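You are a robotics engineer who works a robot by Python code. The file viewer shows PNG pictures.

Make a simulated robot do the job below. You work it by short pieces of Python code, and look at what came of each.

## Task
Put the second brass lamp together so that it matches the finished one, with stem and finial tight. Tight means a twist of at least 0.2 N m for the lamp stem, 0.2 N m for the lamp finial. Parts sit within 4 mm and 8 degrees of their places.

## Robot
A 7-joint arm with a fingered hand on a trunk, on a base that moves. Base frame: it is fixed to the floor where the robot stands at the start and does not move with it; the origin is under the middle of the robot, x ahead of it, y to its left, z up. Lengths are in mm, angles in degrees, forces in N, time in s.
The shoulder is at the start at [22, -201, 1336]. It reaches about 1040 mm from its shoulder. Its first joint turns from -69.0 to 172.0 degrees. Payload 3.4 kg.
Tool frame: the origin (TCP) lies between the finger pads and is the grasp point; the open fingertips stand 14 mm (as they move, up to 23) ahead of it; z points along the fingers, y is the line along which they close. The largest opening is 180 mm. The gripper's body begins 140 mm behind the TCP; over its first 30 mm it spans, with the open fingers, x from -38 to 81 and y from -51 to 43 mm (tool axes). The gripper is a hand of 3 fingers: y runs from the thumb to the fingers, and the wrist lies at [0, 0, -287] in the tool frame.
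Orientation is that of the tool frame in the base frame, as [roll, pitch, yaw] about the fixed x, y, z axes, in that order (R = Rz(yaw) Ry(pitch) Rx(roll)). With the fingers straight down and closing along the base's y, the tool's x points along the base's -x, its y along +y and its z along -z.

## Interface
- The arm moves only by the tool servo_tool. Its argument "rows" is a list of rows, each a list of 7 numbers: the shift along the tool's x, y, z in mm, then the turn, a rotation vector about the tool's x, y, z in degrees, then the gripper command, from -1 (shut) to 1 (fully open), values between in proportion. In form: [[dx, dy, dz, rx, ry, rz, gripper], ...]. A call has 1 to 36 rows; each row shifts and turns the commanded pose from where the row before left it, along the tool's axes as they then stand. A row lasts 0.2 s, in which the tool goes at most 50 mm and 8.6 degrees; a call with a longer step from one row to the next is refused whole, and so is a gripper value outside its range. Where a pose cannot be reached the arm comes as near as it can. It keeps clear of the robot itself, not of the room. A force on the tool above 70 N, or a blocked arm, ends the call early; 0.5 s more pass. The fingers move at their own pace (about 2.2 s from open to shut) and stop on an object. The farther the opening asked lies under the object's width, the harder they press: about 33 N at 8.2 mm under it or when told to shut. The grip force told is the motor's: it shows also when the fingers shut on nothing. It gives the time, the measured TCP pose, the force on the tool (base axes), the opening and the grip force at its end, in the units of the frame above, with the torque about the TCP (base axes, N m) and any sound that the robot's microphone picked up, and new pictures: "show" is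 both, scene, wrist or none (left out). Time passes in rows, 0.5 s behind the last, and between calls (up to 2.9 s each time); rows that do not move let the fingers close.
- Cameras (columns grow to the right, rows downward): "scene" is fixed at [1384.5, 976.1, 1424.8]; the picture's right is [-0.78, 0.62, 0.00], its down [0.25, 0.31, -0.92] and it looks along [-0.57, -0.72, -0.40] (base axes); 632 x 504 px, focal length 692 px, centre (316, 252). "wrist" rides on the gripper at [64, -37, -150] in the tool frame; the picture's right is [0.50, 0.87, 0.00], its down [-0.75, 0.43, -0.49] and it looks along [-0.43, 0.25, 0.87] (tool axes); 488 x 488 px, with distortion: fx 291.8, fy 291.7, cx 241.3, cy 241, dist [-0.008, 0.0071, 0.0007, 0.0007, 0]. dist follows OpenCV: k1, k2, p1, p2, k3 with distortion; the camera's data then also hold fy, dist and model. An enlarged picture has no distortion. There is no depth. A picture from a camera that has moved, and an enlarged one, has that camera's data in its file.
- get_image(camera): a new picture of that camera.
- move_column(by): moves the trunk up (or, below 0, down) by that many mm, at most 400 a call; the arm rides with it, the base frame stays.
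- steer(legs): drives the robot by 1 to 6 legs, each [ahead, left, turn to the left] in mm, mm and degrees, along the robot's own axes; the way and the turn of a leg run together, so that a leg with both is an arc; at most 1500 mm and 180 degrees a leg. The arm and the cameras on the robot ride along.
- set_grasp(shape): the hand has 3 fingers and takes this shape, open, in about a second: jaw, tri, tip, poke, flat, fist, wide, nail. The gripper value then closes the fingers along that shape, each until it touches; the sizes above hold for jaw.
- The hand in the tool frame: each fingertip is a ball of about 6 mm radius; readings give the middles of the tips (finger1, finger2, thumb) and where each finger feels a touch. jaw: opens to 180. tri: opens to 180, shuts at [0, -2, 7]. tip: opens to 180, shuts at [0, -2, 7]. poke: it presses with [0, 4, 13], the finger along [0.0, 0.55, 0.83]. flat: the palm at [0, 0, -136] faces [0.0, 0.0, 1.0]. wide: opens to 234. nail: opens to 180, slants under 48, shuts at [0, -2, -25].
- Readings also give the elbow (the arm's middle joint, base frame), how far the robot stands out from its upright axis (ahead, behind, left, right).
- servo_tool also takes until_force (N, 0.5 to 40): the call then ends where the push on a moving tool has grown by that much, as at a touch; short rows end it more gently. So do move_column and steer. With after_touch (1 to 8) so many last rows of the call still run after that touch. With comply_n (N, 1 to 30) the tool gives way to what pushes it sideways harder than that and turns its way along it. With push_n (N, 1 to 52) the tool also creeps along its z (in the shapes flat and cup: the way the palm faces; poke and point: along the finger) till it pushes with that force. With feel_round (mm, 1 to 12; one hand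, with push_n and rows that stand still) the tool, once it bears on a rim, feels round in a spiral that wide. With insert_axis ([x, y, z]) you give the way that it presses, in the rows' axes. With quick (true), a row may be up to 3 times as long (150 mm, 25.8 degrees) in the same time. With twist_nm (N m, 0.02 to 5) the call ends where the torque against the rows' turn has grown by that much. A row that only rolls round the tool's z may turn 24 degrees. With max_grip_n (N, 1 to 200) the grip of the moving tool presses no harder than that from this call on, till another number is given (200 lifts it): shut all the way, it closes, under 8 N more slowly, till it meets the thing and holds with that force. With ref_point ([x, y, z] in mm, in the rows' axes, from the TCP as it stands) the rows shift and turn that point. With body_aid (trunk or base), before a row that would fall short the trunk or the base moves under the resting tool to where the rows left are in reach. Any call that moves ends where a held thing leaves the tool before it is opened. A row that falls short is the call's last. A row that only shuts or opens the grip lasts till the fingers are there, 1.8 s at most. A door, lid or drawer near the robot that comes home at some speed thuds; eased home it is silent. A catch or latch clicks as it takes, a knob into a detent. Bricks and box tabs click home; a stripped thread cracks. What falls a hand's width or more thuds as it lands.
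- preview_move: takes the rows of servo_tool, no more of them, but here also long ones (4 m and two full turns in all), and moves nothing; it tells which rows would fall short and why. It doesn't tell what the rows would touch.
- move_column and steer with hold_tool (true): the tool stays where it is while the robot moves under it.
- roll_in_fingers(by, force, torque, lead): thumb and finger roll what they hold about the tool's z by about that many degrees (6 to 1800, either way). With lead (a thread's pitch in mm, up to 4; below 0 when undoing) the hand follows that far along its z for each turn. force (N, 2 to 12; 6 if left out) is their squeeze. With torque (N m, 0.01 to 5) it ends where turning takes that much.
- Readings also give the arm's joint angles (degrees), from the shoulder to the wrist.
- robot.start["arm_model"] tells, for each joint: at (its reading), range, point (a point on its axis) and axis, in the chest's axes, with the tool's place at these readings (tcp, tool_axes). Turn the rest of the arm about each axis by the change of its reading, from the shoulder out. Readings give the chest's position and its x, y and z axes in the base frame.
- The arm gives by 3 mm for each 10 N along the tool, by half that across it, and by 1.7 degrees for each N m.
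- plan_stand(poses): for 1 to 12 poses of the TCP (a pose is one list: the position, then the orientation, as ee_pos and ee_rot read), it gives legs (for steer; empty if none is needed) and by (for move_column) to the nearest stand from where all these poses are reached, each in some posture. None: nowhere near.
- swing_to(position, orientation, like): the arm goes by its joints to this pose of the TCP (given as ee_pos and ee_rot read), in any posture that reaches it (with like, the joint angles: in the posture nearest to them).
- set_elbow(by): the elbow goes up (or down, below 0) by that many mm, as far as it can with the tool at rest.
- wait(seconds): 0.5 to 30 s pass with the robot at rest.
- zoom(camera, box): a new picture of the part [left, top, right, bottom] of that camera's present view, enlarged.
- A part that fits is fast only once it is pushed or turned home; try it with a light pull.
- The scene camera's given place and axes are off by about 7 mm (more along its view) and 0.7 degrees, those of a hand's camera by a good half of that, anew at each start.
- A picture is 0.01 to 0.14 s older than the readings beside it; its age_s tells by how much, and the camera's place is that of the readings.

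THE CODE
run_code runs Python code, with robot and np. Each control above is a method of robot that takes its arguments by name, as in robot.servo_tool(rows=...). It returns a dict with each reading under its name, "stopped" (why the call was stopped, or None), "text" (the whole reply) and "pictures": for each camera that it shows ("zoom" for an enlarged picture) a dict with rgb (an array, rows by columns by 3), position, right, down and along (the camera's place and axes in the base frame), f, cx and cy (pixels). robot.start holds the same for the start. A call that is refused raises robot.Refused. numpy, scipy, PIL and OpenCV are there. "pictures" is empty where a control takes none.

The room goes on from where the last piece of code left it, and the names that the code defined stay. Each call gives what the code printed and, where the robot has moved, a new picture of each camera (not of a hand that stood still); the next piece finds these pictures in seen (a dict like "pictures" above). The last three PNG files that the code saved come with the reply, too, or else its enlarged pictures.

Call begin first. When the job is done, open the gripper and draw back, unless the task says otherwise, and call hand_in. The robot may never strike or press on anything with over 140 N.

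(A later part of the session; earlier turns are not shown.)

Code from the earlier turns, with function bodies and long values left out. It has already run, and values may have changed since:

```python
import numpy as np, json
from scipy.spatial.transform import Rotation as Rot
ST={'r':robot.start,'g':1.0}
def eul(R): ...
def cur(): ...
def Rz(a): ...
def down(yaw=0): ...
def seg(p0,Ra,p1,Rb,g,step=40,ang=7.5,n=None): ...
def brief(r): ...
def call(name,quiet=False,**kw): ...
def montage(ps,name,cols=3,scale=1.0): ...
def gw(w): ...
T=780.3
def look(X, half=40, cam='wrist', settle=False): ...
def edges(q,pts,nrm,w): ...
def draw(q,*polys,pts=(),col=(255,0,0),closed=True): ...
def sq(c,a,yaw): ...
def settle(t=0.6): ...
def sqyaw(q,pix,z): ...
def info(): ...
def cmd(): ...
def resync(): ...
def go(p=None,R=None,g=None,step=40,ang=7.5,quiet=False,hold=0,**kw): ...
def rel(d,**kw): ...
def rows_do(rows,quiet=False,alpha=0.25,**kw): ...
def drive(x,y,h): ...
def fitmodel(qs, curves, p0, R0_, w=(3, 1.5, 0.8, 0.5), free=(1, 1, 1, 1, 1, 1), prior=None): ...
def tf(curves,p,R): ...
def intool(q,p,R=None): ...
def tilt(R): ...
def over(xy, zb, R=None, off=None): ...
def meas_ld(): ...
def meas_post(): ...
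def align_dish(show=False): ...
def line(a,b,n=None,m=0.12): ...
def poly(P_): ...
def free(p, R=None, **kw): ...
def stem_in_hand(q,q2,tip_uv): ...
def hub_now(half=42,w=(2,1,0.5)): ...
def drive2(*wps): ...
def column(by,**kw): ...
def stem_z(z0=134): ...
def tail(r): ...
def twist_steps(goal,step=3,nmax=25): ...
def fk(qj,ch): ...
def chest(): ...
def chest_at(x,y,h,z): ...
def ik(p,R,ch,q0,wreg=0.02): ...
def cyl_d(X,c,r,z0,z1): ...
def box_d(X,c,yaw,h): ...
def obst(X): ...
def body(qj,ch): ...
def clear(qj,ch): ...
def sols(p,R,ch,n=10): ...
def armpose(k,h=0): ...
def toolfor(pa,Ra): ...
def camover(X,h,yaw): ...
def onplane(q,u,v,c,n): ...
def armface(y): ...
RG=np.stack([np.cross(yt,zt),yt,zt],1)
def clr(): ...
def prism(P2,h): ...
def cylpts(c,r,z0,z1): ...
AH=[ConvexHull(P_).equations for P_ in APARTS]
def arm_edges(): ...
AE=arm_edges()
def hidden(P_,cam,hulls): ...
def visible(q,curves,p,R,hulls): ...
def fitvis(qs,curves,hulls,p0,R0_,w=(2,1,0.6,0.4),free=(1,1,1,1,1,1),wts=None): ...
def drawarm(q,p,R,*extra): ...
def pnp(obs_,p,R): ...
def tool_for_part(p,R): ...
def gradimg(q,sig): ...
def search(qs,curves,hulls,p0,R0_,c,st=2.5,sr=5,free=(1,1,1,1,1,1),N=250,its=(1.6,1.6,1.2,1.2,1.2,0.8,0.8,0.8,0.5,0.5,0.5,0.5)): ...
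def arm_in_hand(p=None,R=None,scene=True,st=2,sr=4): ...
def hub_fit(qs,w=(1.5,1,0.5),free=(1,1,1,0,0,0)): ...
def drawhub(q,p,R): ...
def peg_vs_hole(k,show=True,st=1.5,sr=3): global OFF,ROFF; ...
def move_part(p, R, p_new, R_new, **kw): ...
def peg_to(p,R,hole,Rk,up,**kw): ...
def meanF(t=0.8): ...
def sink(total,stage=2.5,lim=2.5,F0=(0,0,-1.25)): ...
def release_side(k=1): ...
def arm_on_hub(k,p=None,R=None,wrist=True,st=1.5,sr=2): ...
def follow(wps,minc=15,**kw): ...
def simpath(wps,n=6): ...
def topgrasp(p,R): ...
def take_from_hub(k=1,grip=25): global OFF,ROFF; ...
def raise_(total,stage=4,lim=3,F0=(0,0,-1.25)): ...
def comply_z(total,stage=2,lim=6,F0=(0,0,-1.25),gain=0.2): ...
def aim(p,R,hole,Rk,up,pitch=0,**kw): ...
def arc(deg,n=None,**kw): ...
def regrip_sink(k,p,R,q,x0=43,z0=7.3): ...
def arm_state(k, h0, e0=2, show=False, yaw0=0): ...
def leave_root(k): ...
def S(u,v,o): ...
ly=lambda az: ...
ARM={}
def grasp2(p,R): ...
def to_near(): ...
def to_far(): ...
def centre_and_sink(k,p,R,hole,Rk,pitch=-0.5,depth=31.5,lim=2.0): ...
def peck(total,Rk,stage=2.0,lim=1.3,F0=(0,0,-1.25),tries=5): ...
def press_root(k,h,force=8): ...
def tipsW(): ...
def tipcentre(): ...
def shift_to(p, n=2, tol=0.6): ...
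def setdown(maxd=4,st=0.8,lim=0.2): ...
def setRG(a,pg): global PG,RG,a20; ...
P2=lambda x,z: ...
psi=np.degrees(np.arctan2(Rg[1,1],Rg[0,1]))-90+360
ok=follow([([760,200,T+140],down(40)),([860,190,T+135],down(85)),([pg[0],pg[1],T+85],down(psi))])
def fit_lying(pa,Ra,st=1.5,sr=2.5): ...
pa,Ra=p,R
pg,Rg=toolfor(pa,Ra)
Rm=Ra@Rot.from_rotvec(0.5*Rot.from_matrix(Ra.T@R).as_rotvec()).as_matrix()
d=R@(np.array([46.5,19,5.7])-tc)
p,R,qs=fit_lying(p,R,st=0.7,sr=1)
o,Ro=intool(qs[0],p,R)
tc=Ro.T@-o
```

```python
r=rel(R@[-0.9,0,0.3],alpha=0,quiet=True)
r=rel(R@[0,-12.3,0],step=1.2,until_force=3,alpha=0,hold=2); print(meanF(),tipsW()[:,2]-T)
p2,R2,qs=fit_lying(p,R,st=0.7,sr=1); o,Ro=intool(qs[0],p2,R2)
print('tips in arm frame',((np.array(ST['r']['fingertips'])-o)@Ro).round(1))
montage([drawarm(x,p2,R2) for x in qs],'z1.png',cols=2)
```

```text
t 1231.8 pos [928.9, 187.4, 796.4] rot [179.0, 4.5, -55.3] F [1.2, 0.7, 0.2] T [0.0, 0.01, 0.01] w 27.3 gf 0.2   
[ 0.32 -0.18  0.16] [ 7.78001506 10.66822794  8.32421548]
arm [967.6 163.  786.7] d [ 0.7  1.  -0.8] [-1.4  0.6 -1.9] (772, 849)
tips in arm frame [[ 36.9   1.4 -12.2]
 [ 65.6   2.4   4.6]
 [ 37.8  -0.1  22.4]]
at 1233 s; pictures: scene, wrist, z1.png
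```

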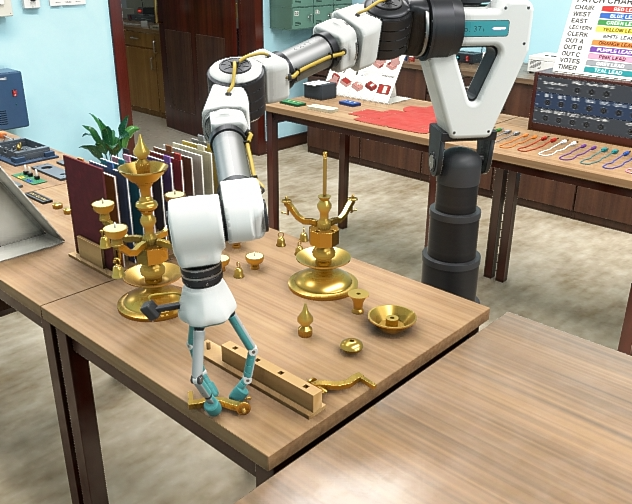

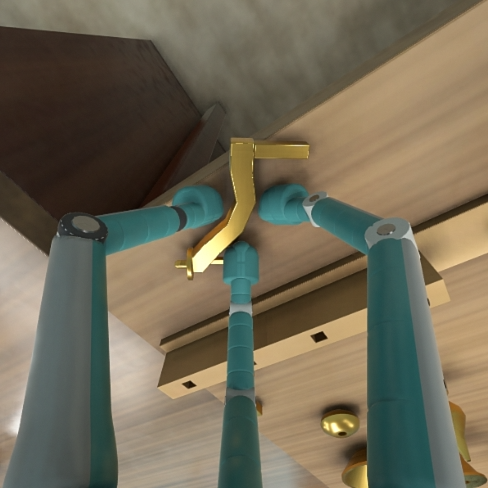

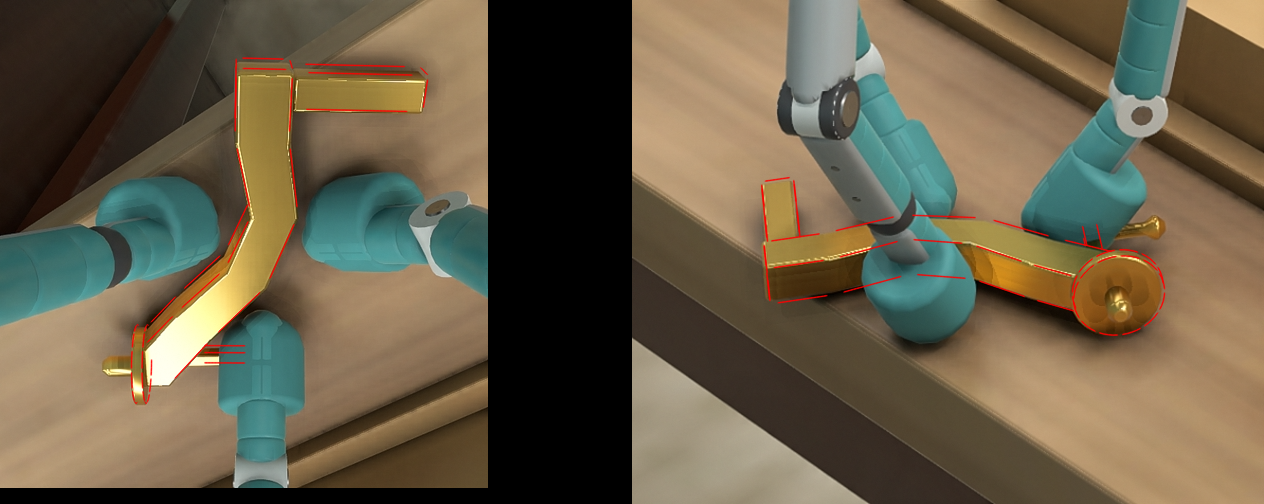

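```python
for w in (22,17,13):
    r=go(g=gw(w),hold=2,alpha=0,quiet=True,max_grip_n=14); print(w,r['width'],r['grasp_force'],r['fingertips'],r.get('touch'),r['mean force'])
p2,R2,qs=fit_lying(p,R,st=1,sr=2); o,Ro=intool(qs[0],p2,R2)
print('tips in arm frame',((np.array(ST['r']['fingertips'])-o)@Ro).round(1))
montage([drawarm(x,p2,R2) for x in qs],'z1.png',cols=2)
```

```text
22 21.5 0.0 [[14.7, 8.9, 7.3], [-16.0, 9.1, 6.2], [0.0, -17.9, 7.9]] None [0.03, -0.32, 0.15]
17 17.2 0.0 [[13.1, 6.2, 8.3], [-12.5, 8.2, 7.7], [-1.0, -15.3, 6.4]] None [-0.31, 0.09, 0.06]
13 14.6 7.5 [[4.4, 5.5, 5.0], [-5.6, 5.0, 6.0], [-0.2, -14.4, 7.1]] [[3.4, 1.3, 4.7], [-5.2, 1.8, 6.1], [0.1, -11.1, 7.3]] [-0.29, 0.07, -0.16]
arm [968.2 164.  785.2] d [ 0.5 -0.5  0.3] [ 2.2 -0.4  1.1] (826, 858)
tips in arm frame [[44.5  1.5 -3.5]
 [53.1  0.6  1.7]
 [39.3 -0.  16.3]]
at 1236 s; pictures: scene, wrist, z1.png
```

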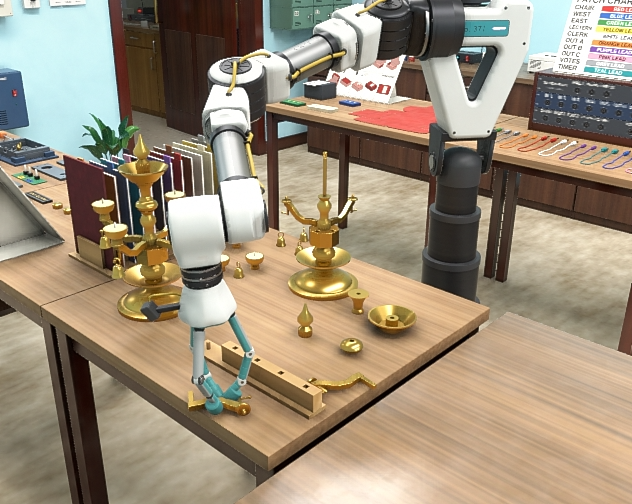

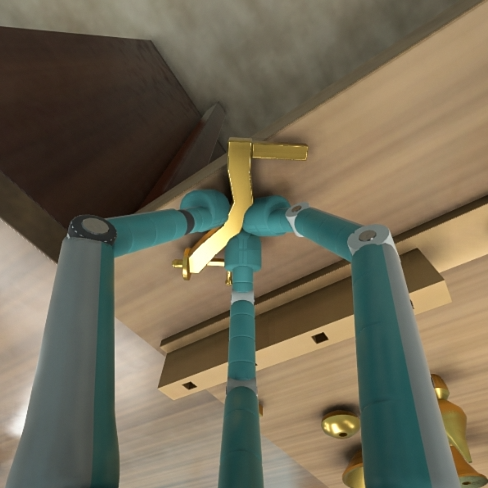

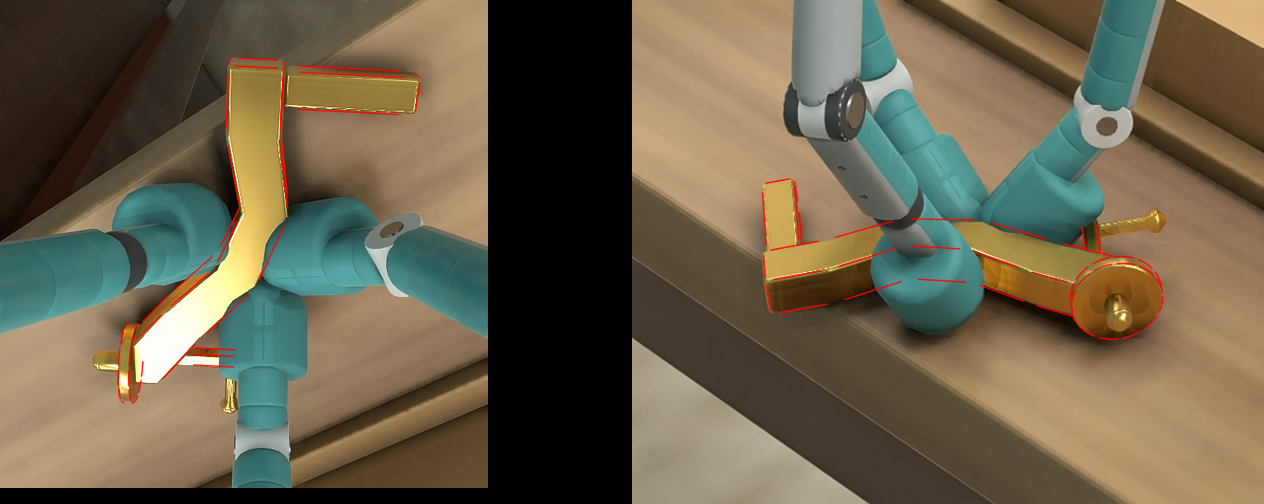

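```python
r=go(g=gw(9),hold=3,alpha=0,max_grip_n=14); info()
r=rel([0,0,12],step=1.5,alpha=0,hold=3); print(r.get('mean force'))
pt,Rt=cur(); OFF,ROFF=o,Ro
p,R,o,Ro,qs=arm_in_hand(st=1.5,sr=3); OFF,ROFF=o,Ro; info()
print('tips in arm frame',((np.array(ST['r']['fingertips'])-o)@Ro).round(1))
montage([drawarm(x,p,R) for x in (qs[0],qs[2])],'z1.png',cols=2)
```

```text
t 1237.6 pos [929.8, 187.7, 795.8] rot [179.0, 4.5, -55.3] F [0.2, -0.2, -0.1] T [0.0, -0.03, 0.02] w 14.3 gf 13.7   
tips [[6.3, 3.0, 5.4], [-6.2, 3.6, 5.3], [0.6, -15.2, 7.8]] touch [[4.5, 0.5, 5.5], [-5.0, 0.2, 6.0], [-0.6, -12.4, 6.2]] w 14.3 gf 13.7 J [67.4, 60.2, -85.0, 62.5, 91.0, -69.7, -153.7] elbow [697.2, -78.1, 1210.5]
t 1239.9 pos [928.7, 186.2, 807.2] rot [179.0, 4.5, -55.3] F [0.5, 0.5, -1.1] T [-0.03, -0.02, 0.02] w 14.2 gf 13.9   
[0.25, -0.19, -1.08]
in hand [46.8  6.7  2.4] rot vs nominal [0.6 0.3 1.4] world [ 89.4  -5.8 153. ] (959, 1053)
tips [[6.3, 3.0, 5.4], [-6.2, 3.6, 5.3], [0.6, -15.2, 7.8]] touch [[3.9, -1.1, 6.0], [-5.4, -0.2, 5.9], [-0.6, -11.7, 7.5]] w 14.2 gf 13.9 J [68.1, 61.1, -84.7, 64.1, 90.7, -70.8, -153.0] elbow [698.7, -81.0, 1218.0]
tips in arm frame [[42.5  1.3 -3.2]
 [53.8  1.2  2.2]
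 [38.9 -0.8 15.6]]
at 1240 s; pictures: scene, wrist, z1.png
```

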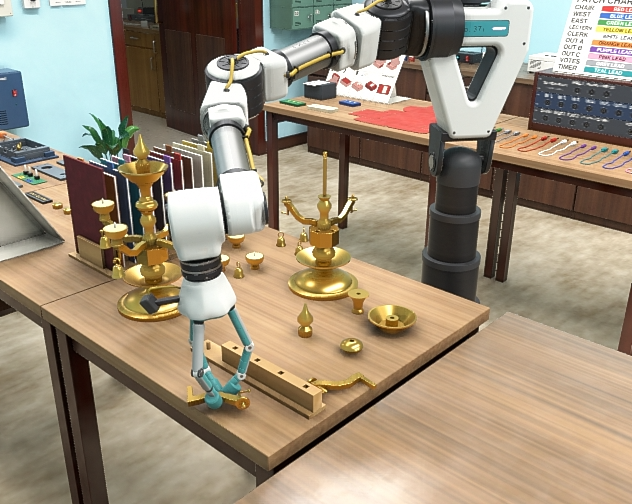

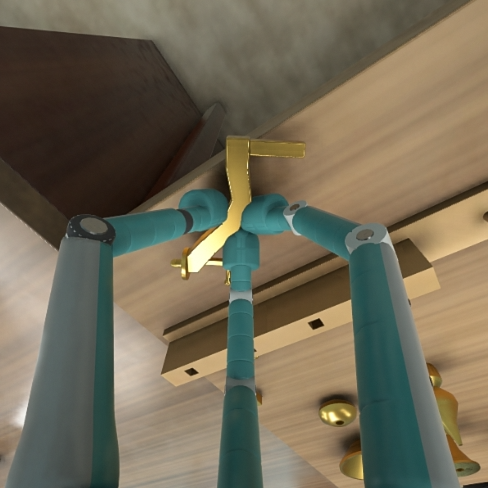

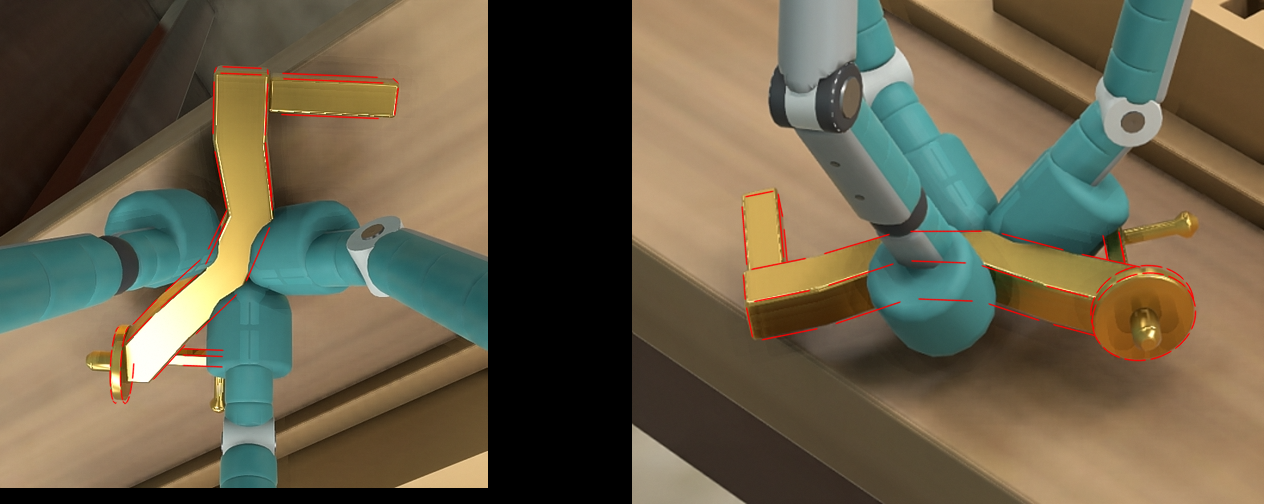

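```python
r=rel([0,0,110],step=8,alpha=0,quiet=True)
ok=follow([([860,180,1000],down(115)),([640,150,1060],down(102))])
p,R,o,Ro,qs=arm_in_hand(st=1,sr=2,scene=False); print(ST['r']['robot x, y, heading'],ST['r']['trunk travel left (down, up)'])
```

```text
sim end [ 86.  83. -74. 136.  98. -98. -79.] ik err 0.0 worst (101, 'fin')
t 1249.3 pos [640.2, 151.7, 1061.2] rot [-179.9, -0.1, -78.2] F [-0.1, -0.6, -1.5] T [0.02, 0.02, -0.01] w 15.2 gf 13.7   
[84.3, 81.5, -71.6, 136.1, 97.7, -99.3, -76.8] (136, 'fin')
in hand [46.9  7.7  3.1] rot vs nominal [-2.2 -0.5  3. ] world [ 87.8  -2.9 129.4] (617, 653)
[136.2, -12.8, 60.1] [-395.0, 147.0]
at 1249 s; pictures: scene, wrist, 1338_zoom.png, 1339_zoom.png, 1340_zoom.png
```

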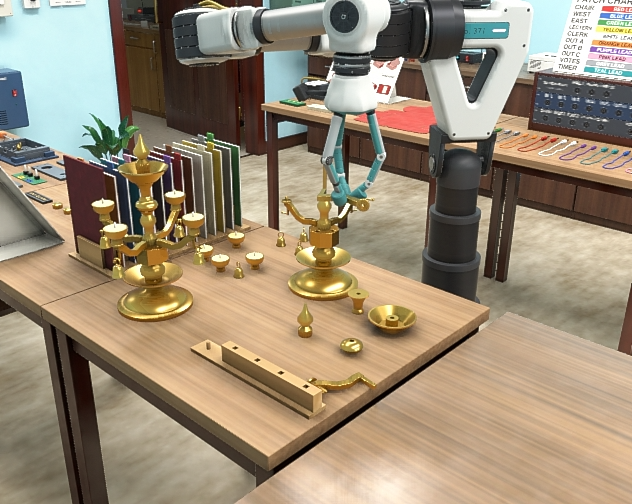

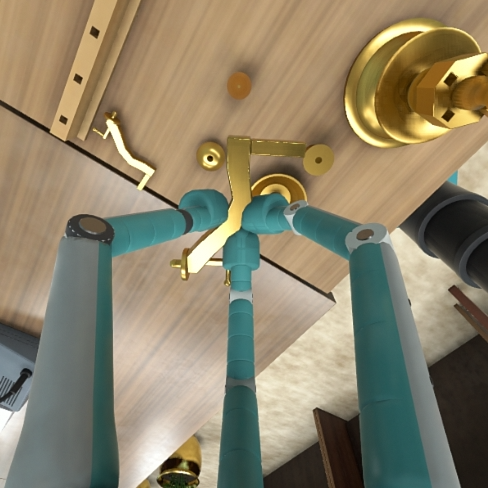

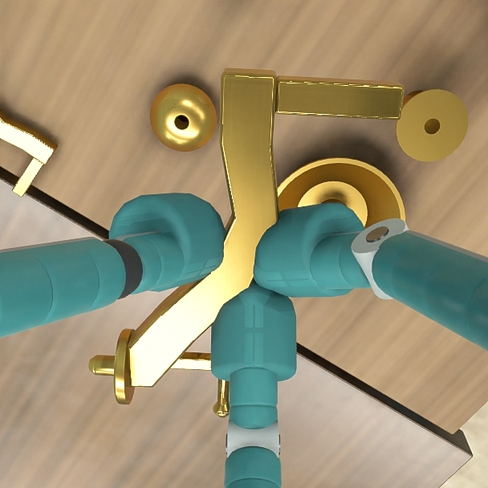

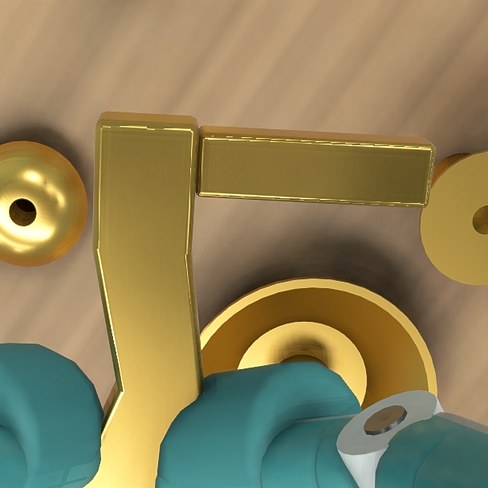

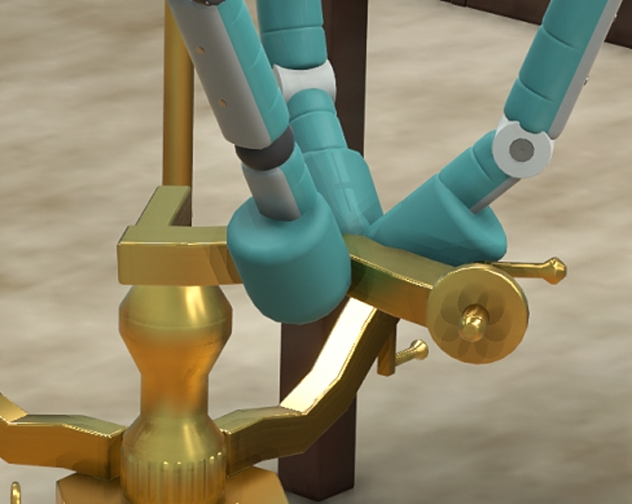

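```python
def drive3(*wps):
    for x,y,h in wps:
        a=np.array(ST['r']['robot x, y, heading']); d=Rz(-a[2])@np.array([x-a[0],y-a[1],0]); dh=h-a[2]
        legs=[]
        if np.linalg.norm(d)>10: legs.append([float(d[0]),float(d[1]),0])
        if abs(dh)>1.5: legs.append([0,0,float(dh)])
        if not legs: continue
        r=call('steer',legs=legs,hold_tool=True,quiet=True); print(r['robot x, y, heading'],r['ee_pos'],r['ee_rot'],r['joint angles'],r['elbow'],r['stopped'],clr())
        if r['stopped']: brief(r); break
    settle(3); resync(); return not r['stopped']
ok=drive3((0,-70,60))
if ok: ok=drive3((0,-70,10),(5,-45,10))
info()
```

```text
[-0.7, -73.2, 60.0] [640.7, 150.2, 1060.2] [-180.0, -0.1, -78.2] [88.1, 72.9, -77.2, 108.4, 92.0, -100.0, -96.3] [565.4, -203.5, 1288.6] None (184, 'lamp')
[-1.1, -73.7, 10.7] [636.4, 156.7, 1061.4] [-179.9, 0.0, -77.6] [92.3, -2.4, -81.2, 58.7, 86.4, -98.1, -120.5] [428.2, -149.0, 1305.4] None (185, 'lamp')
[5.7, -39.7, 10.7] [635.7, 163.1, 1061.2] [-180.0, -0.3, -77.6] [91.4, 3.3, -80.4, 67.7, 86.5, -99.0, -117.4] [444.2, -152.0, 1296.3] None (180, 'lamp')
tips [[5.9, 2.7, 6.0], [-5.5, 3.7, 5.4], [-0.1, -15.5, 5.7]] touch [[5.4, -0.6, 5.7], [-5.0, 0.4, 5.0], [-0.9, -11.4, 6.0]] w 15.0 gf 14.1 J [91.4, 3.3, -80.4, 67.7, 86.5, -99.0, -117.3] elbow [443.2, -153.9, 1296.7]
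at 1268 s; pictures: scene, wrist
```

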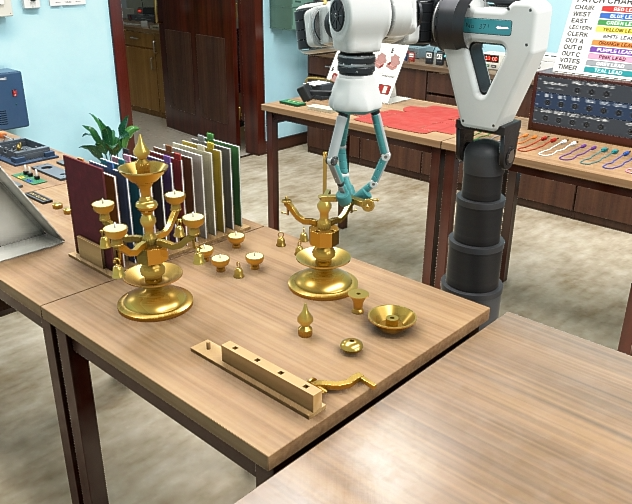

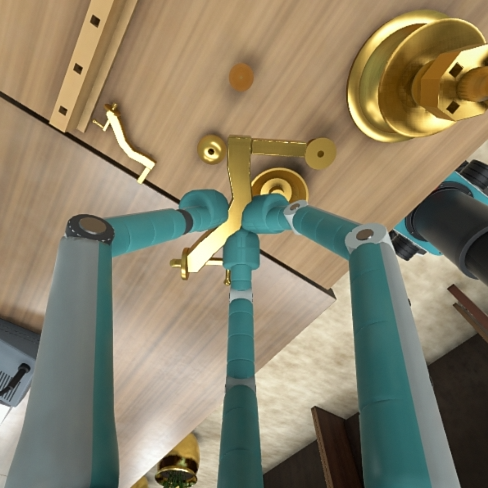

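```python
ARMS_IN=[2,3]; CUPS_IN=[]
_obst0=obst if '_obst0' not in globals() else _obst0
def obst(X):
    d=_obst0(X)
    for k in ARMS_IN:
        p0,Rk=armpose(k); P_=p0+np.array([[10,0,5],[30,0,3],[47,0,9],[62,0,22],[77,0,38],[77,0,45],[88,0,10]])@Rk.T
        d['arm%d'%k]=np.linalg.norm(X[:,None]-P_[None],axis=2).min(1)-11
    for k in CUPS_IN:
        p0,Rk=armpose(k); d['cup%d'%k]=cyl_d(X,(p0+Rk@[77.7,0,0])[:2],21,p0[2]+39,p0[2]+80)
    return d
p,R,o,Ro,qs=arm_in_hand(st=1,sr=2); OFF,ROFF=o,Ro
pH,RH=tool_for_part(*armpose(1,42)); Rk=armpose(1)[1]; print(pH.round(1),eul(RH).round(1))
wps=[([580,140,1010],down(102)),([520,130,1000],RH)]
w=simpath(wps)
p0,Ra=cur(); rows=seg(p0,Ra,np.array(wps[0][0],float),wps[0][1],ST['g'],step=120,ang=15)+seg(np.array(wps[0][0],float),wps[0][1],np.array(wps[1][0],float),RH,ST['g'],step=120,ang=15)
print(robot.preview_move(rows=rows)['text'])
```

```text
in hand [47.3  7.5  2.9] rot vs nominal [ 0.1 -0.7  2.9] world [ 90.   -3.1 129.6] (897, 974)
[507.1  25.3 956.2] [-89.8  27.3 -81. ]
sim end [  60.   13. -120.  108.  -34. -112.  -41.] ik err 0.1 worst (65, 'lamp')
every row is in reach
fingertips at the last pose, as now bent (base frame): [[527.0, 125.0, 995.0], [525.0, 136.0, 999.0], [527.0, 123.0, 1014.0]]
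at 1268 s; pictures: scene, wrist, 1348_zoom.png, 1349_zoom.png, 1350_zoom.png
```

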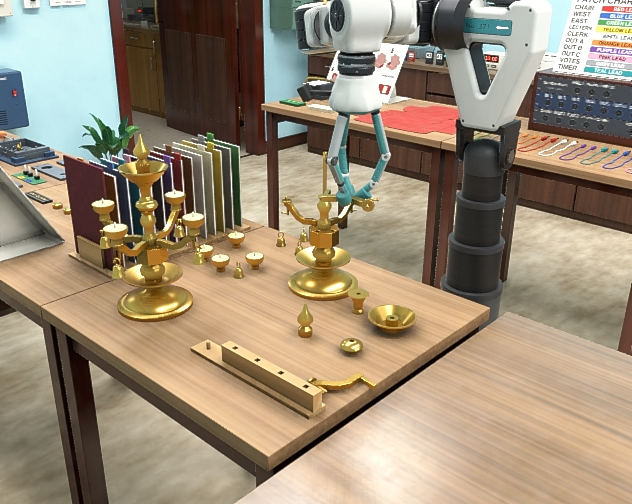

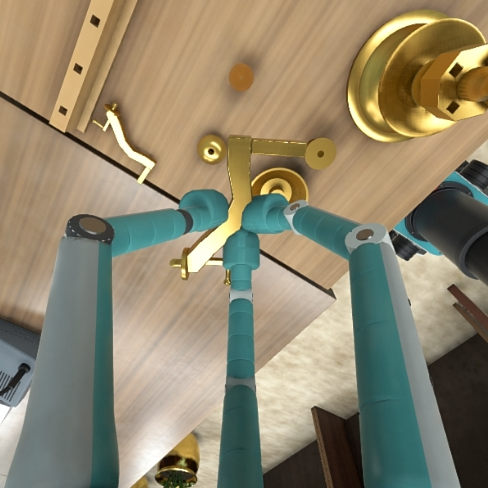

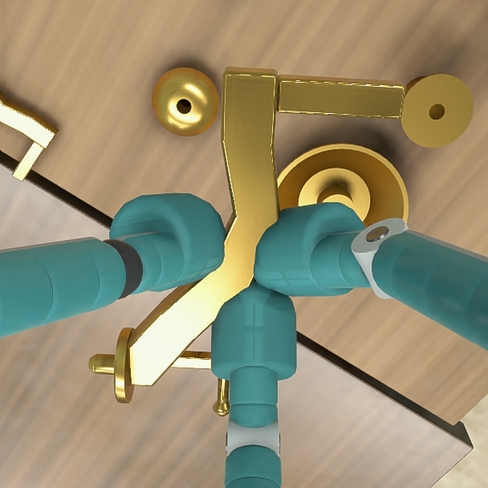

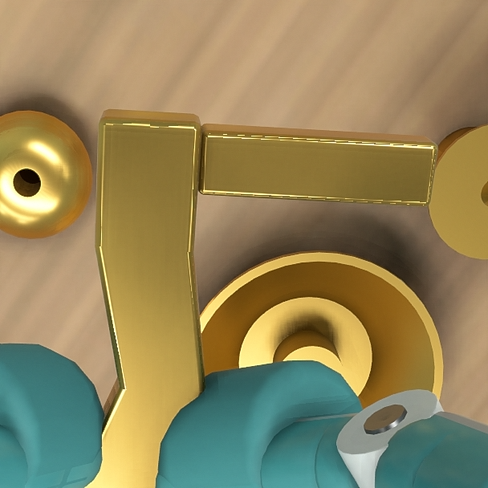

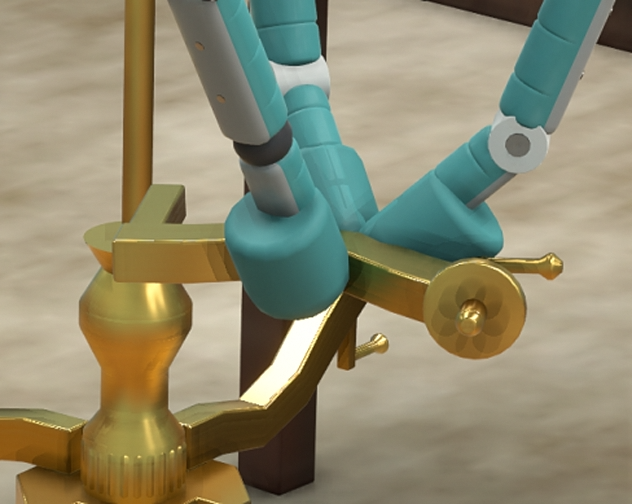

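```python
free(wps[0][0],wps[0][1],step=15,ang=4)
r=go(wps[1][0],RH,step=15,ang=4); settle(); info(); print(clr())
r=call('set_elbow',by=-80); settle(); resync(); info(); print(clr())
p,R,o,Ro,qs=arm_in_hand(st=1,sr=2); OFF,ROFF=o,Ro
montage([drawarm(x,p,R) for x in (qs[0],qs[2])],'z1.png',cols=2)
```

```text
t 1270.7 pos [580.1, 139.1, 1010.5] rot [180.0, 0.2, -77.8] F [-0.1, -0.1, -1.6] T [0.01, 0.01, 0.02] w 15.0 gf 14.3   
t 1276.7 pos [518.9, 127.6, 999.8] rot [-89.7, 26.9, -80.9] F [0.4, 0.2, -1.0] T [0.05, -0.03, -0.03] w 15.3 gf 13.7   
tips [[5.9, 2.7, 6.0], [-5.5, 3.7, 5.4], [-0.1, -15.5, 5.7]] touch [[5.3, 0.4, 5.9], [-4.6, 0.1, 5.7], [0.2, -12.7, 6.1]] w 15.3 gf 13.9 J [59.7, 12.2, -119.0, 107.3, -34.8, -111.7, -42.2] elbow [390.9, -229.7, 1075.5]
(75, 'arm2')
t 1278.5 pos [519.1, 127.8, 999.6] rot [-89.9, 27.0, -80.9] F [1.2, 0.1, -1.5] T [-0.01, 0.03, 0.02] w 15.3 gf 14.1   
tips [[6.8, 4.3, 5.6], [-5.9, 4.4, 5.2], [-0.1, -15.5, 5.7]] touch [[4.5, -0.3, 5.3], [-5.5, -0.2, 6.2], [0.3, -12.2, 6.8]] w 15.3 gf 14.7 J [42.5, 15.7, -100.2, 105.0, -50.8, -98.8, -56.3] elbow [323.9, -261.5, 1000.8]
(83, 'arm2')
in hand [47.8  7.   3.4] rot vs nominal [-0.6 -1.7  3.4] world [ -0.7  -0.6 102.4] (839, 881)
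at 1279 s; pictures: scene, wrist, z1.png
```

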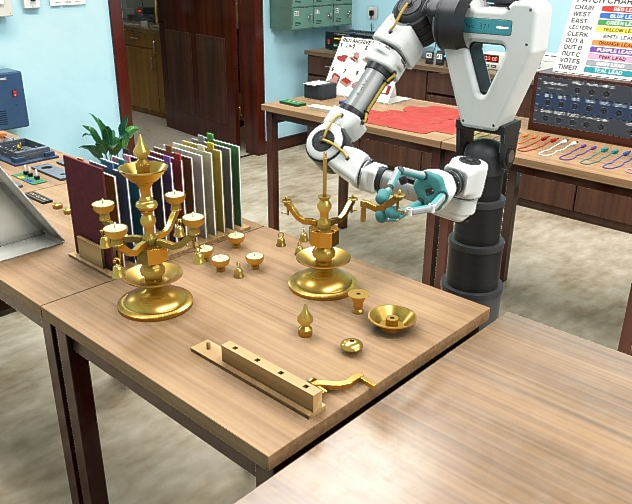

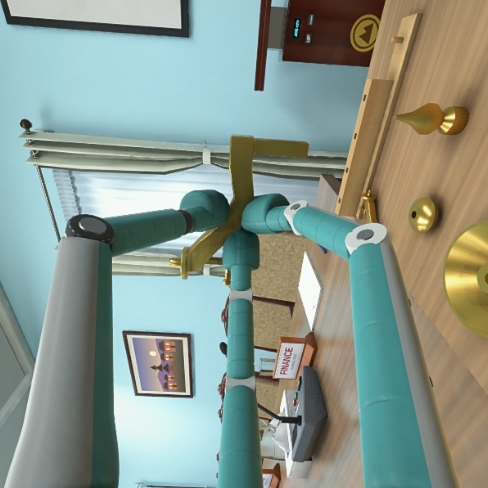

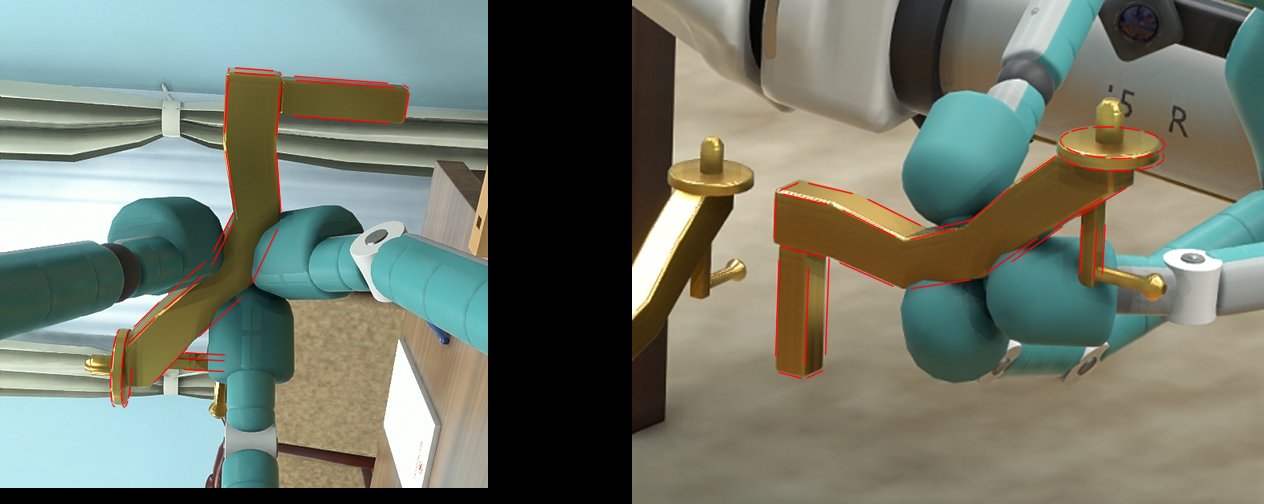

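```python
p1,R1=armpose(1,42); pH,RH=tool_for_part(p1,R1); rad=R1[:,0]
w=simpath([(pH+45*rad,RH),(pH,RH),(pH-[0,0,42],RH)])
if w[0]>15:
    r=free(pH+45*rad,RH,step=10,until_force=5); print(clr())
    r=free(pH+10*rad,RH,step=5,until_force=4); print(clr())
    p,R,hole,Rk=peg_vs_hole(1)
```

```text
sim end [  37.   30. -105.  105.  -58.  -96.  -43.] ik err 0.0 worst (30, 'arm2')
t 1283.2 pos [498.7, 69.6, 956.7] rot [-90.4, 26.7, -81.6] F [0.6, -0.3, -0.8] T [0.02, 0.04, 0.02] w 15.3 gf 14.1   
(55, 'arm2')
t 1285.8 pos [505.7, 36.5, 956.7] rot [-90.4, 26.1, -81.7] F [0.2, -0.1, -0.9] T [-0.03, -0.01, 0.0] w 15.3 gf 14.0   
(42, 'arm2')
in hand [47.9  7.   3.5] rot vs nominal [ 0.3 -1.6  3.6] world [  0.8   0.2 102.1] (746, 792)
hub [-0.45  0.12 -0.03] (396, 445) tip-hole (radial,tang,up) [10.59 -1.56 11.58] rot err [0.8 0.2 0.3]
at 1286 s; pictures: scene, wrist, z1.png
```

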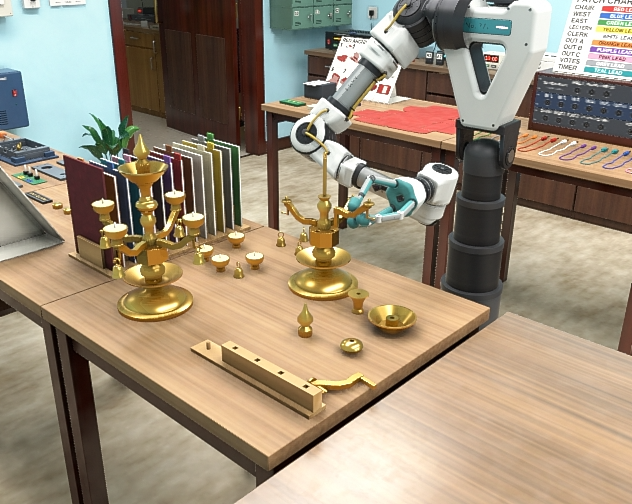

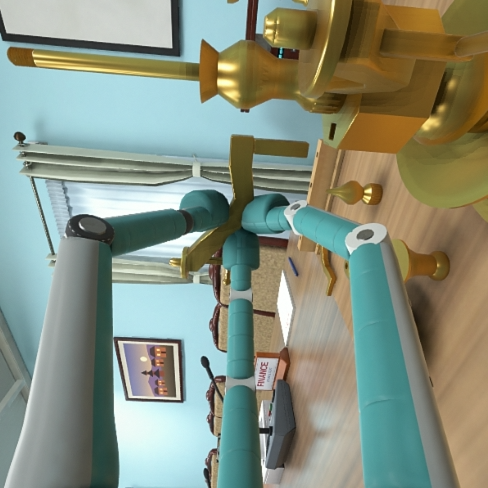

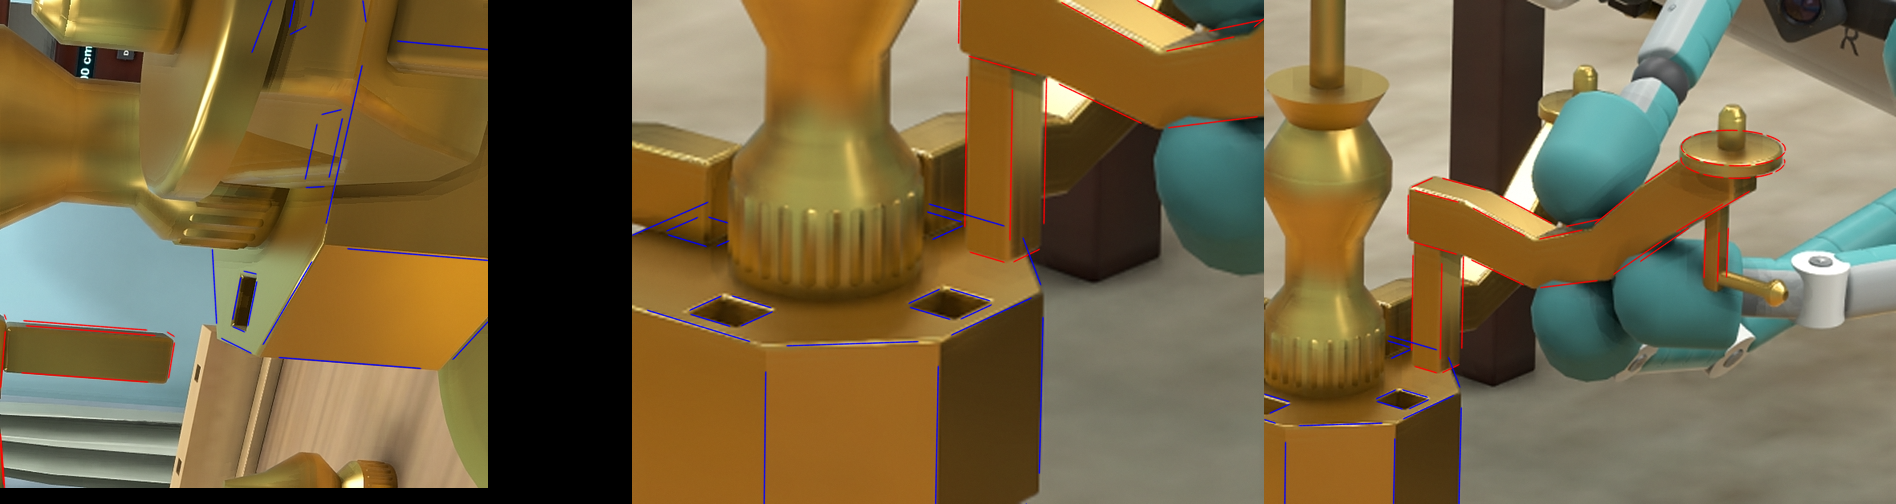

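```python
aim(p,R,hole+0.4*Rk[:,0],Rk,6,pitch=-0.7,until_force=4); settle(); p,R,hole,Rk=peg_vs_hole(1,show=False,st=0.8,sr=1.5)
aim(p,R,hole+0.4*Rk[:,0],Rk,3,pitch=-0.7); settle(); p,R,hole,Rk=peg_vs_hole(1,show=True,st=0.8,sr=1.5); print(meanF())
```

```text
in hand [47.9  6.8  3.4] rot vs nominal [-0.6 -1.5  3.1] world [ -0.9  -0.8 101.2] (790, 824)
hub [-0.76 -0.25 -0.22] (437, 476) tip-hole (radial,tang,up) [ 1.19 -0.16  6.61] rot err [-1.  -0.8 -0.6]
in hand [48.2  6.8  3.4] rot vs nominal [-0.6 -1.5  3.4] world [  0.2  -0.7 102. ] (798, 838)
hub [-0.71 -0.19 -0.18] (454, 466) tip-hole (radial,tang,up) [-0.01 -0.17  2.63] rot err [ 0.2 -0.7  0.2]
[-0.01 -0.01 -1.21]
at 1291 s; pictures: scene, wrist, z1.png
```

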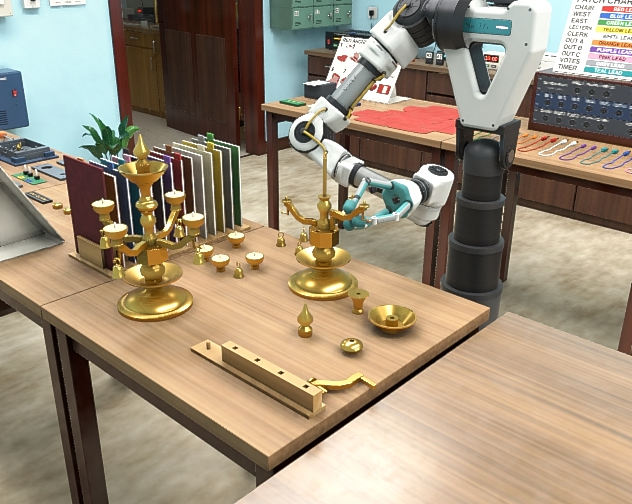

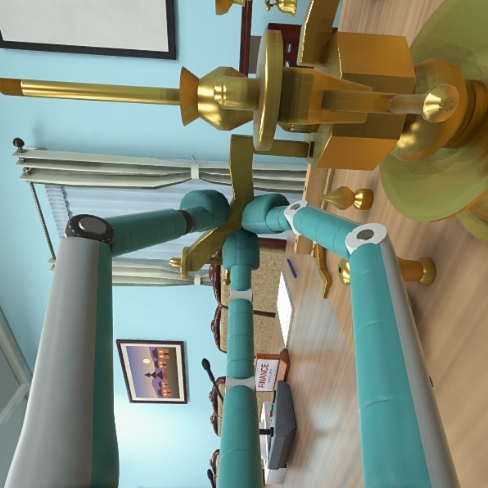

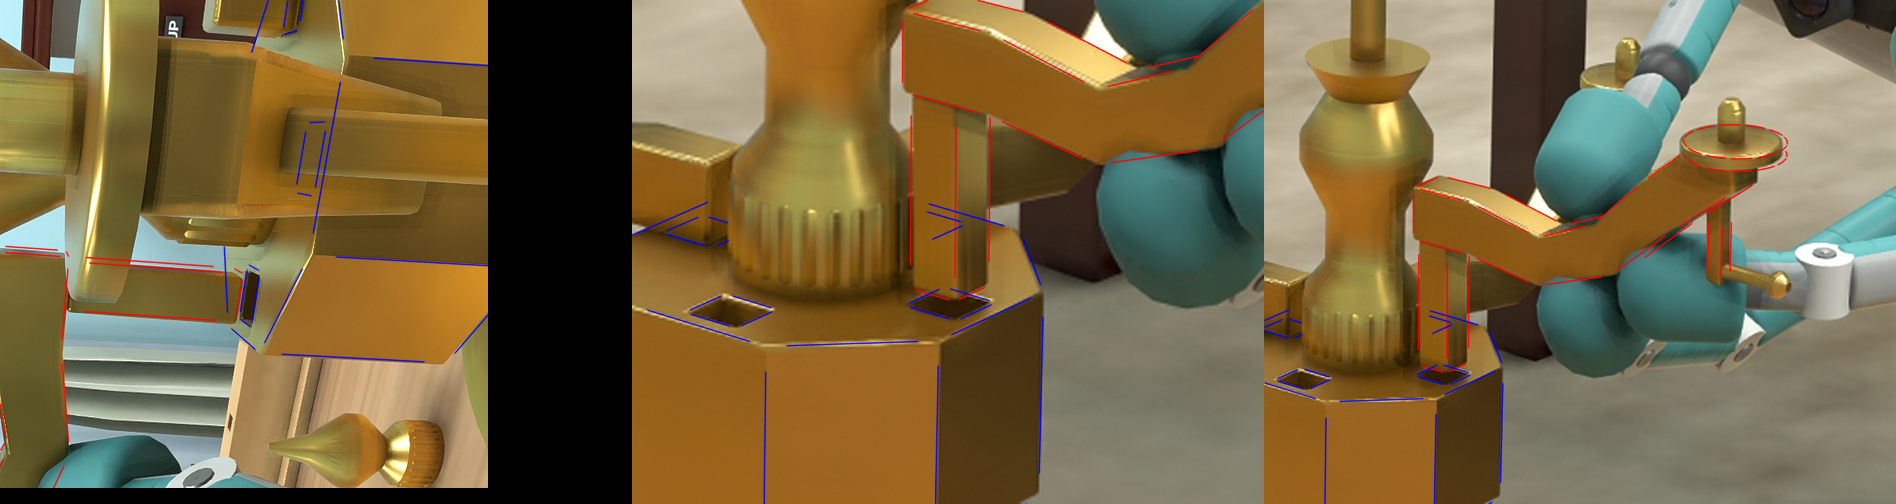

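```python
rel(Rk@[0.2,0.1,0],quiet=True,alpha=0,hold=1)
d=peck(33.5,Rk,F0=(0,0,-1.2)); print(d,clr()); info()
p,R,hole,Rk=peg_vs_hole(1,show=True,st=0.8,sr=1.5); print(meanF())
```

```text
2.0 [-0.2  0.3 -0.3]; 4.0 [-0.3  0.2 -0.3]; 6.0 [-0.3 -0.3 -0.2]; 8.0 [0.4 0.  0.2]; 10.0 [0.7 0.1 0.3]; 12.0 [0.2 0.1 0.1]; 14.0 [1.1 0.4 0.9]; shift [0.45 0.18]; 13.5 [-0.3 -0.2  0.1]; 15.5 [ 1.1 -0.2  0. ]; 17.5 [0.7 0.1 0.8]; 19.5 [1.  0.2 0.4]; 21.5 [1.5 0.5 1.1]; shift [0.45 0.24]; 21.0 [-0.5  0.1  0.1]; 23.0 [ 0.7 -0.1  0.1]; 25.0 [0.8 0.2 0.1]; 27.0 [0.8 0.  0.1]; 29.0 [-0.4 -0.2  0. ]; 31.0 [ 1.  -0.5  0.2]; 33.0 [1.9 0.1 4. ]; END
33.0 (33, 'arm2')
tips [[6.6, 3.2, 6.2], [-5.9, 4.4, 5.2], [0.4, -15.0, 5.5]] touch [[5.1, 0.0, 5.1], [-5.1, 0.1, 6.3], [-0.4, -12.2, 5.6]] w 16.1 gf 13.8 J [36.7, 29.2, -104.8, 105.2, -58.0, -95.7, -43.7] elbow [292.2, -357.9, 1000.1]
in hand [47.9  6.6  3.4] rot vs nominal [ 0.2 -0.1  4.9] world [  0.9   0.7 103.5] (676, 708)
hub [-1.53 -0.99 -0.37] (438, 466) tip-hole (radial,tang,up) [  0.14  -0.22 -29.36] rot err [0.9 0.7 1.6]
[-0.62  1.81  2.45]
at 1320 s; pictures: scene, wrist, z1.png
```

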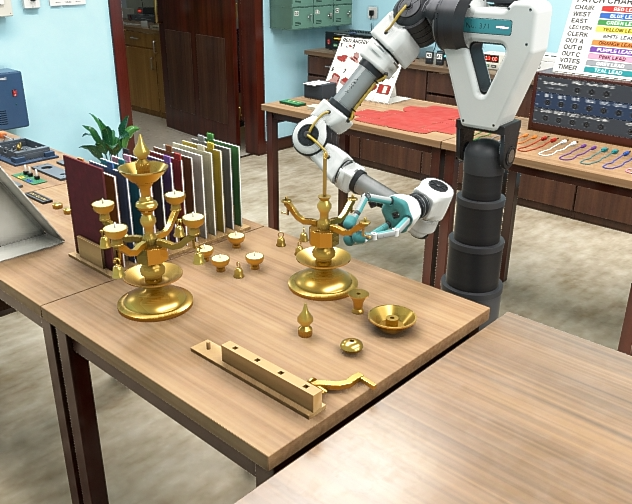

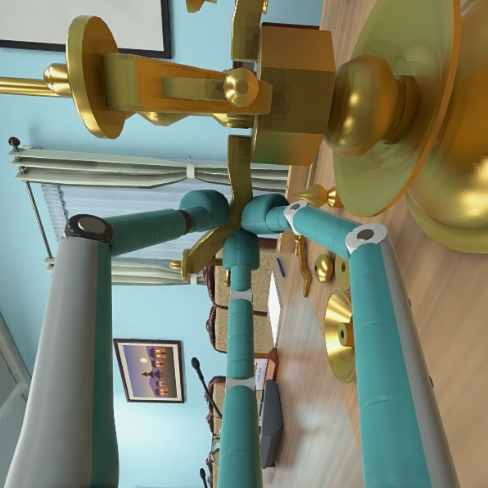

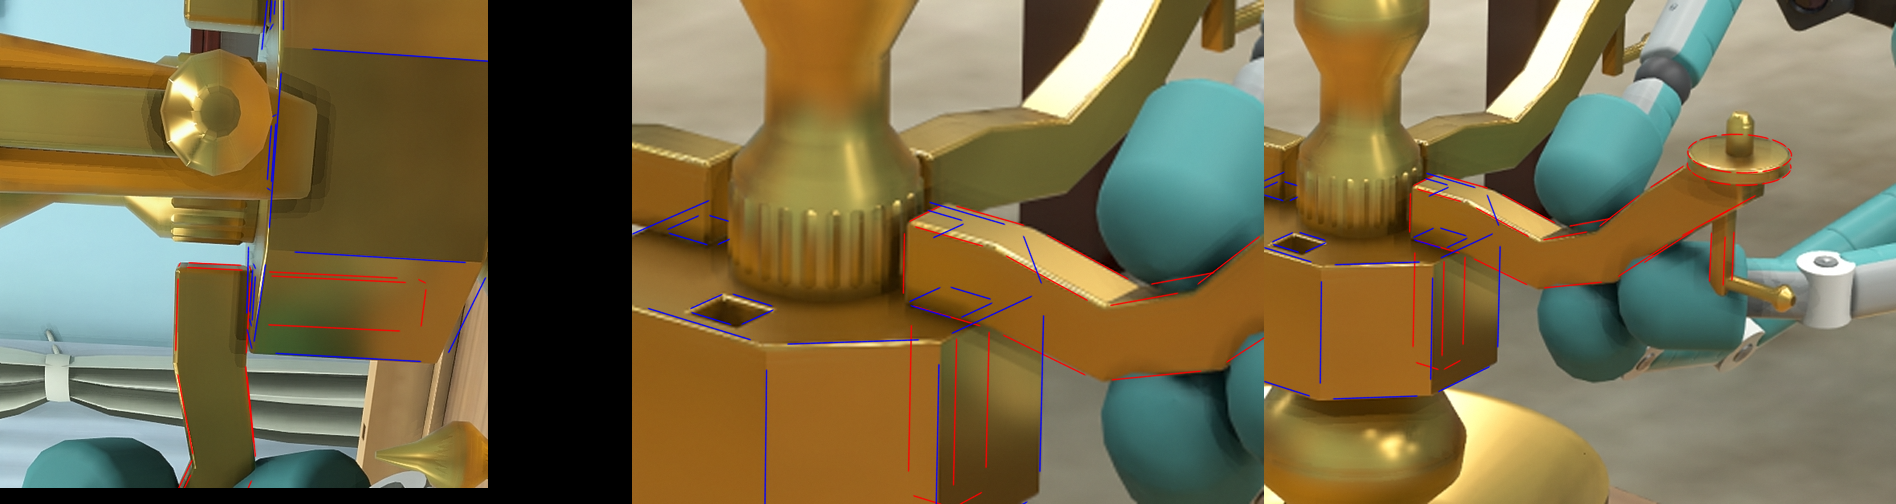

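```python
def release_side(k=1):
    pa_,Ra_=armpose(k); tc=ROFF.T@-OFF; d=np.array([46.3,0,5.7])-[tc[0],0,tc[2]]; print(d.round(1))
    r=go(cmd()[0]+Ra_@[-0.3,0,0.7],hold=2,quiet=True,alpha=0); print(r['mean force'])
    for w,s_ in [(14,0),(18,0.5),(23,0.5)]:
        r=go(cmd()[0]+Ra_@(d*s_),g=gw(w),step=1.5,hold=3,quiet=True,alpha=0); print(w,r['mean force'],r.get('touch'),r['fingertips'])
    r=go(cmd()[0]+Ra_@[0,16,0],step=2,until_force=3,alpha=0)
    if not r['stopped']: r=go(cmd()[0]+Ra_@[22,20,0],step=4,until_force=4)
    return r
r=release_side(); print(clr())
```

```text
[-1.6  0.   2.3]
[-0.7, 2.52, 1.87]
14 [-0.85, 2.65, 1.55] [[7.3, 0.3, 5.7], [-7.0, 0.4, 7.1], [0.1, -11.1, 7.3]] [[7.3, 4.3, 7.0], [-8.2, 5.0, 5.6], [0.3, -15.9, 6.8]]
18 [-0.01, 0.6, -0.03] [[7.7, -0.2, 6.5], [-8.3, 0.3, 7.0], None] [[9.0, 5.3, 6.1], [-8.7, 7.0, 7.2], [0.4, -16.1, 7.5]]
23 [-0.3, 0.07, -0.86] [None, [-10.3, 1.7, 7.3], None] [[10.9, 7.1, 5.8], [-11.6, 6.6, 6.4], [0.4, -16.1, 7.5]]
t 1326.2 pos [490.1, 19.4, 915.4] rot [-91.0, 27.2, -81.8] F [1.1, -0.5, -0.2] T [-0.01, 0.01, 0.0] w 22.7 gf 0.0   
t 1328.3 pos [467.3, 36.5, 916.6] rot [-91.0, 27.2, -81.8] F [0.1, 0.0, 0.0] T [-0.05, -0.01, -0.01] w 23.3 gf 0.1   
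(71, 'arm2')
at 1328 s; pictures: scene, wrist
```

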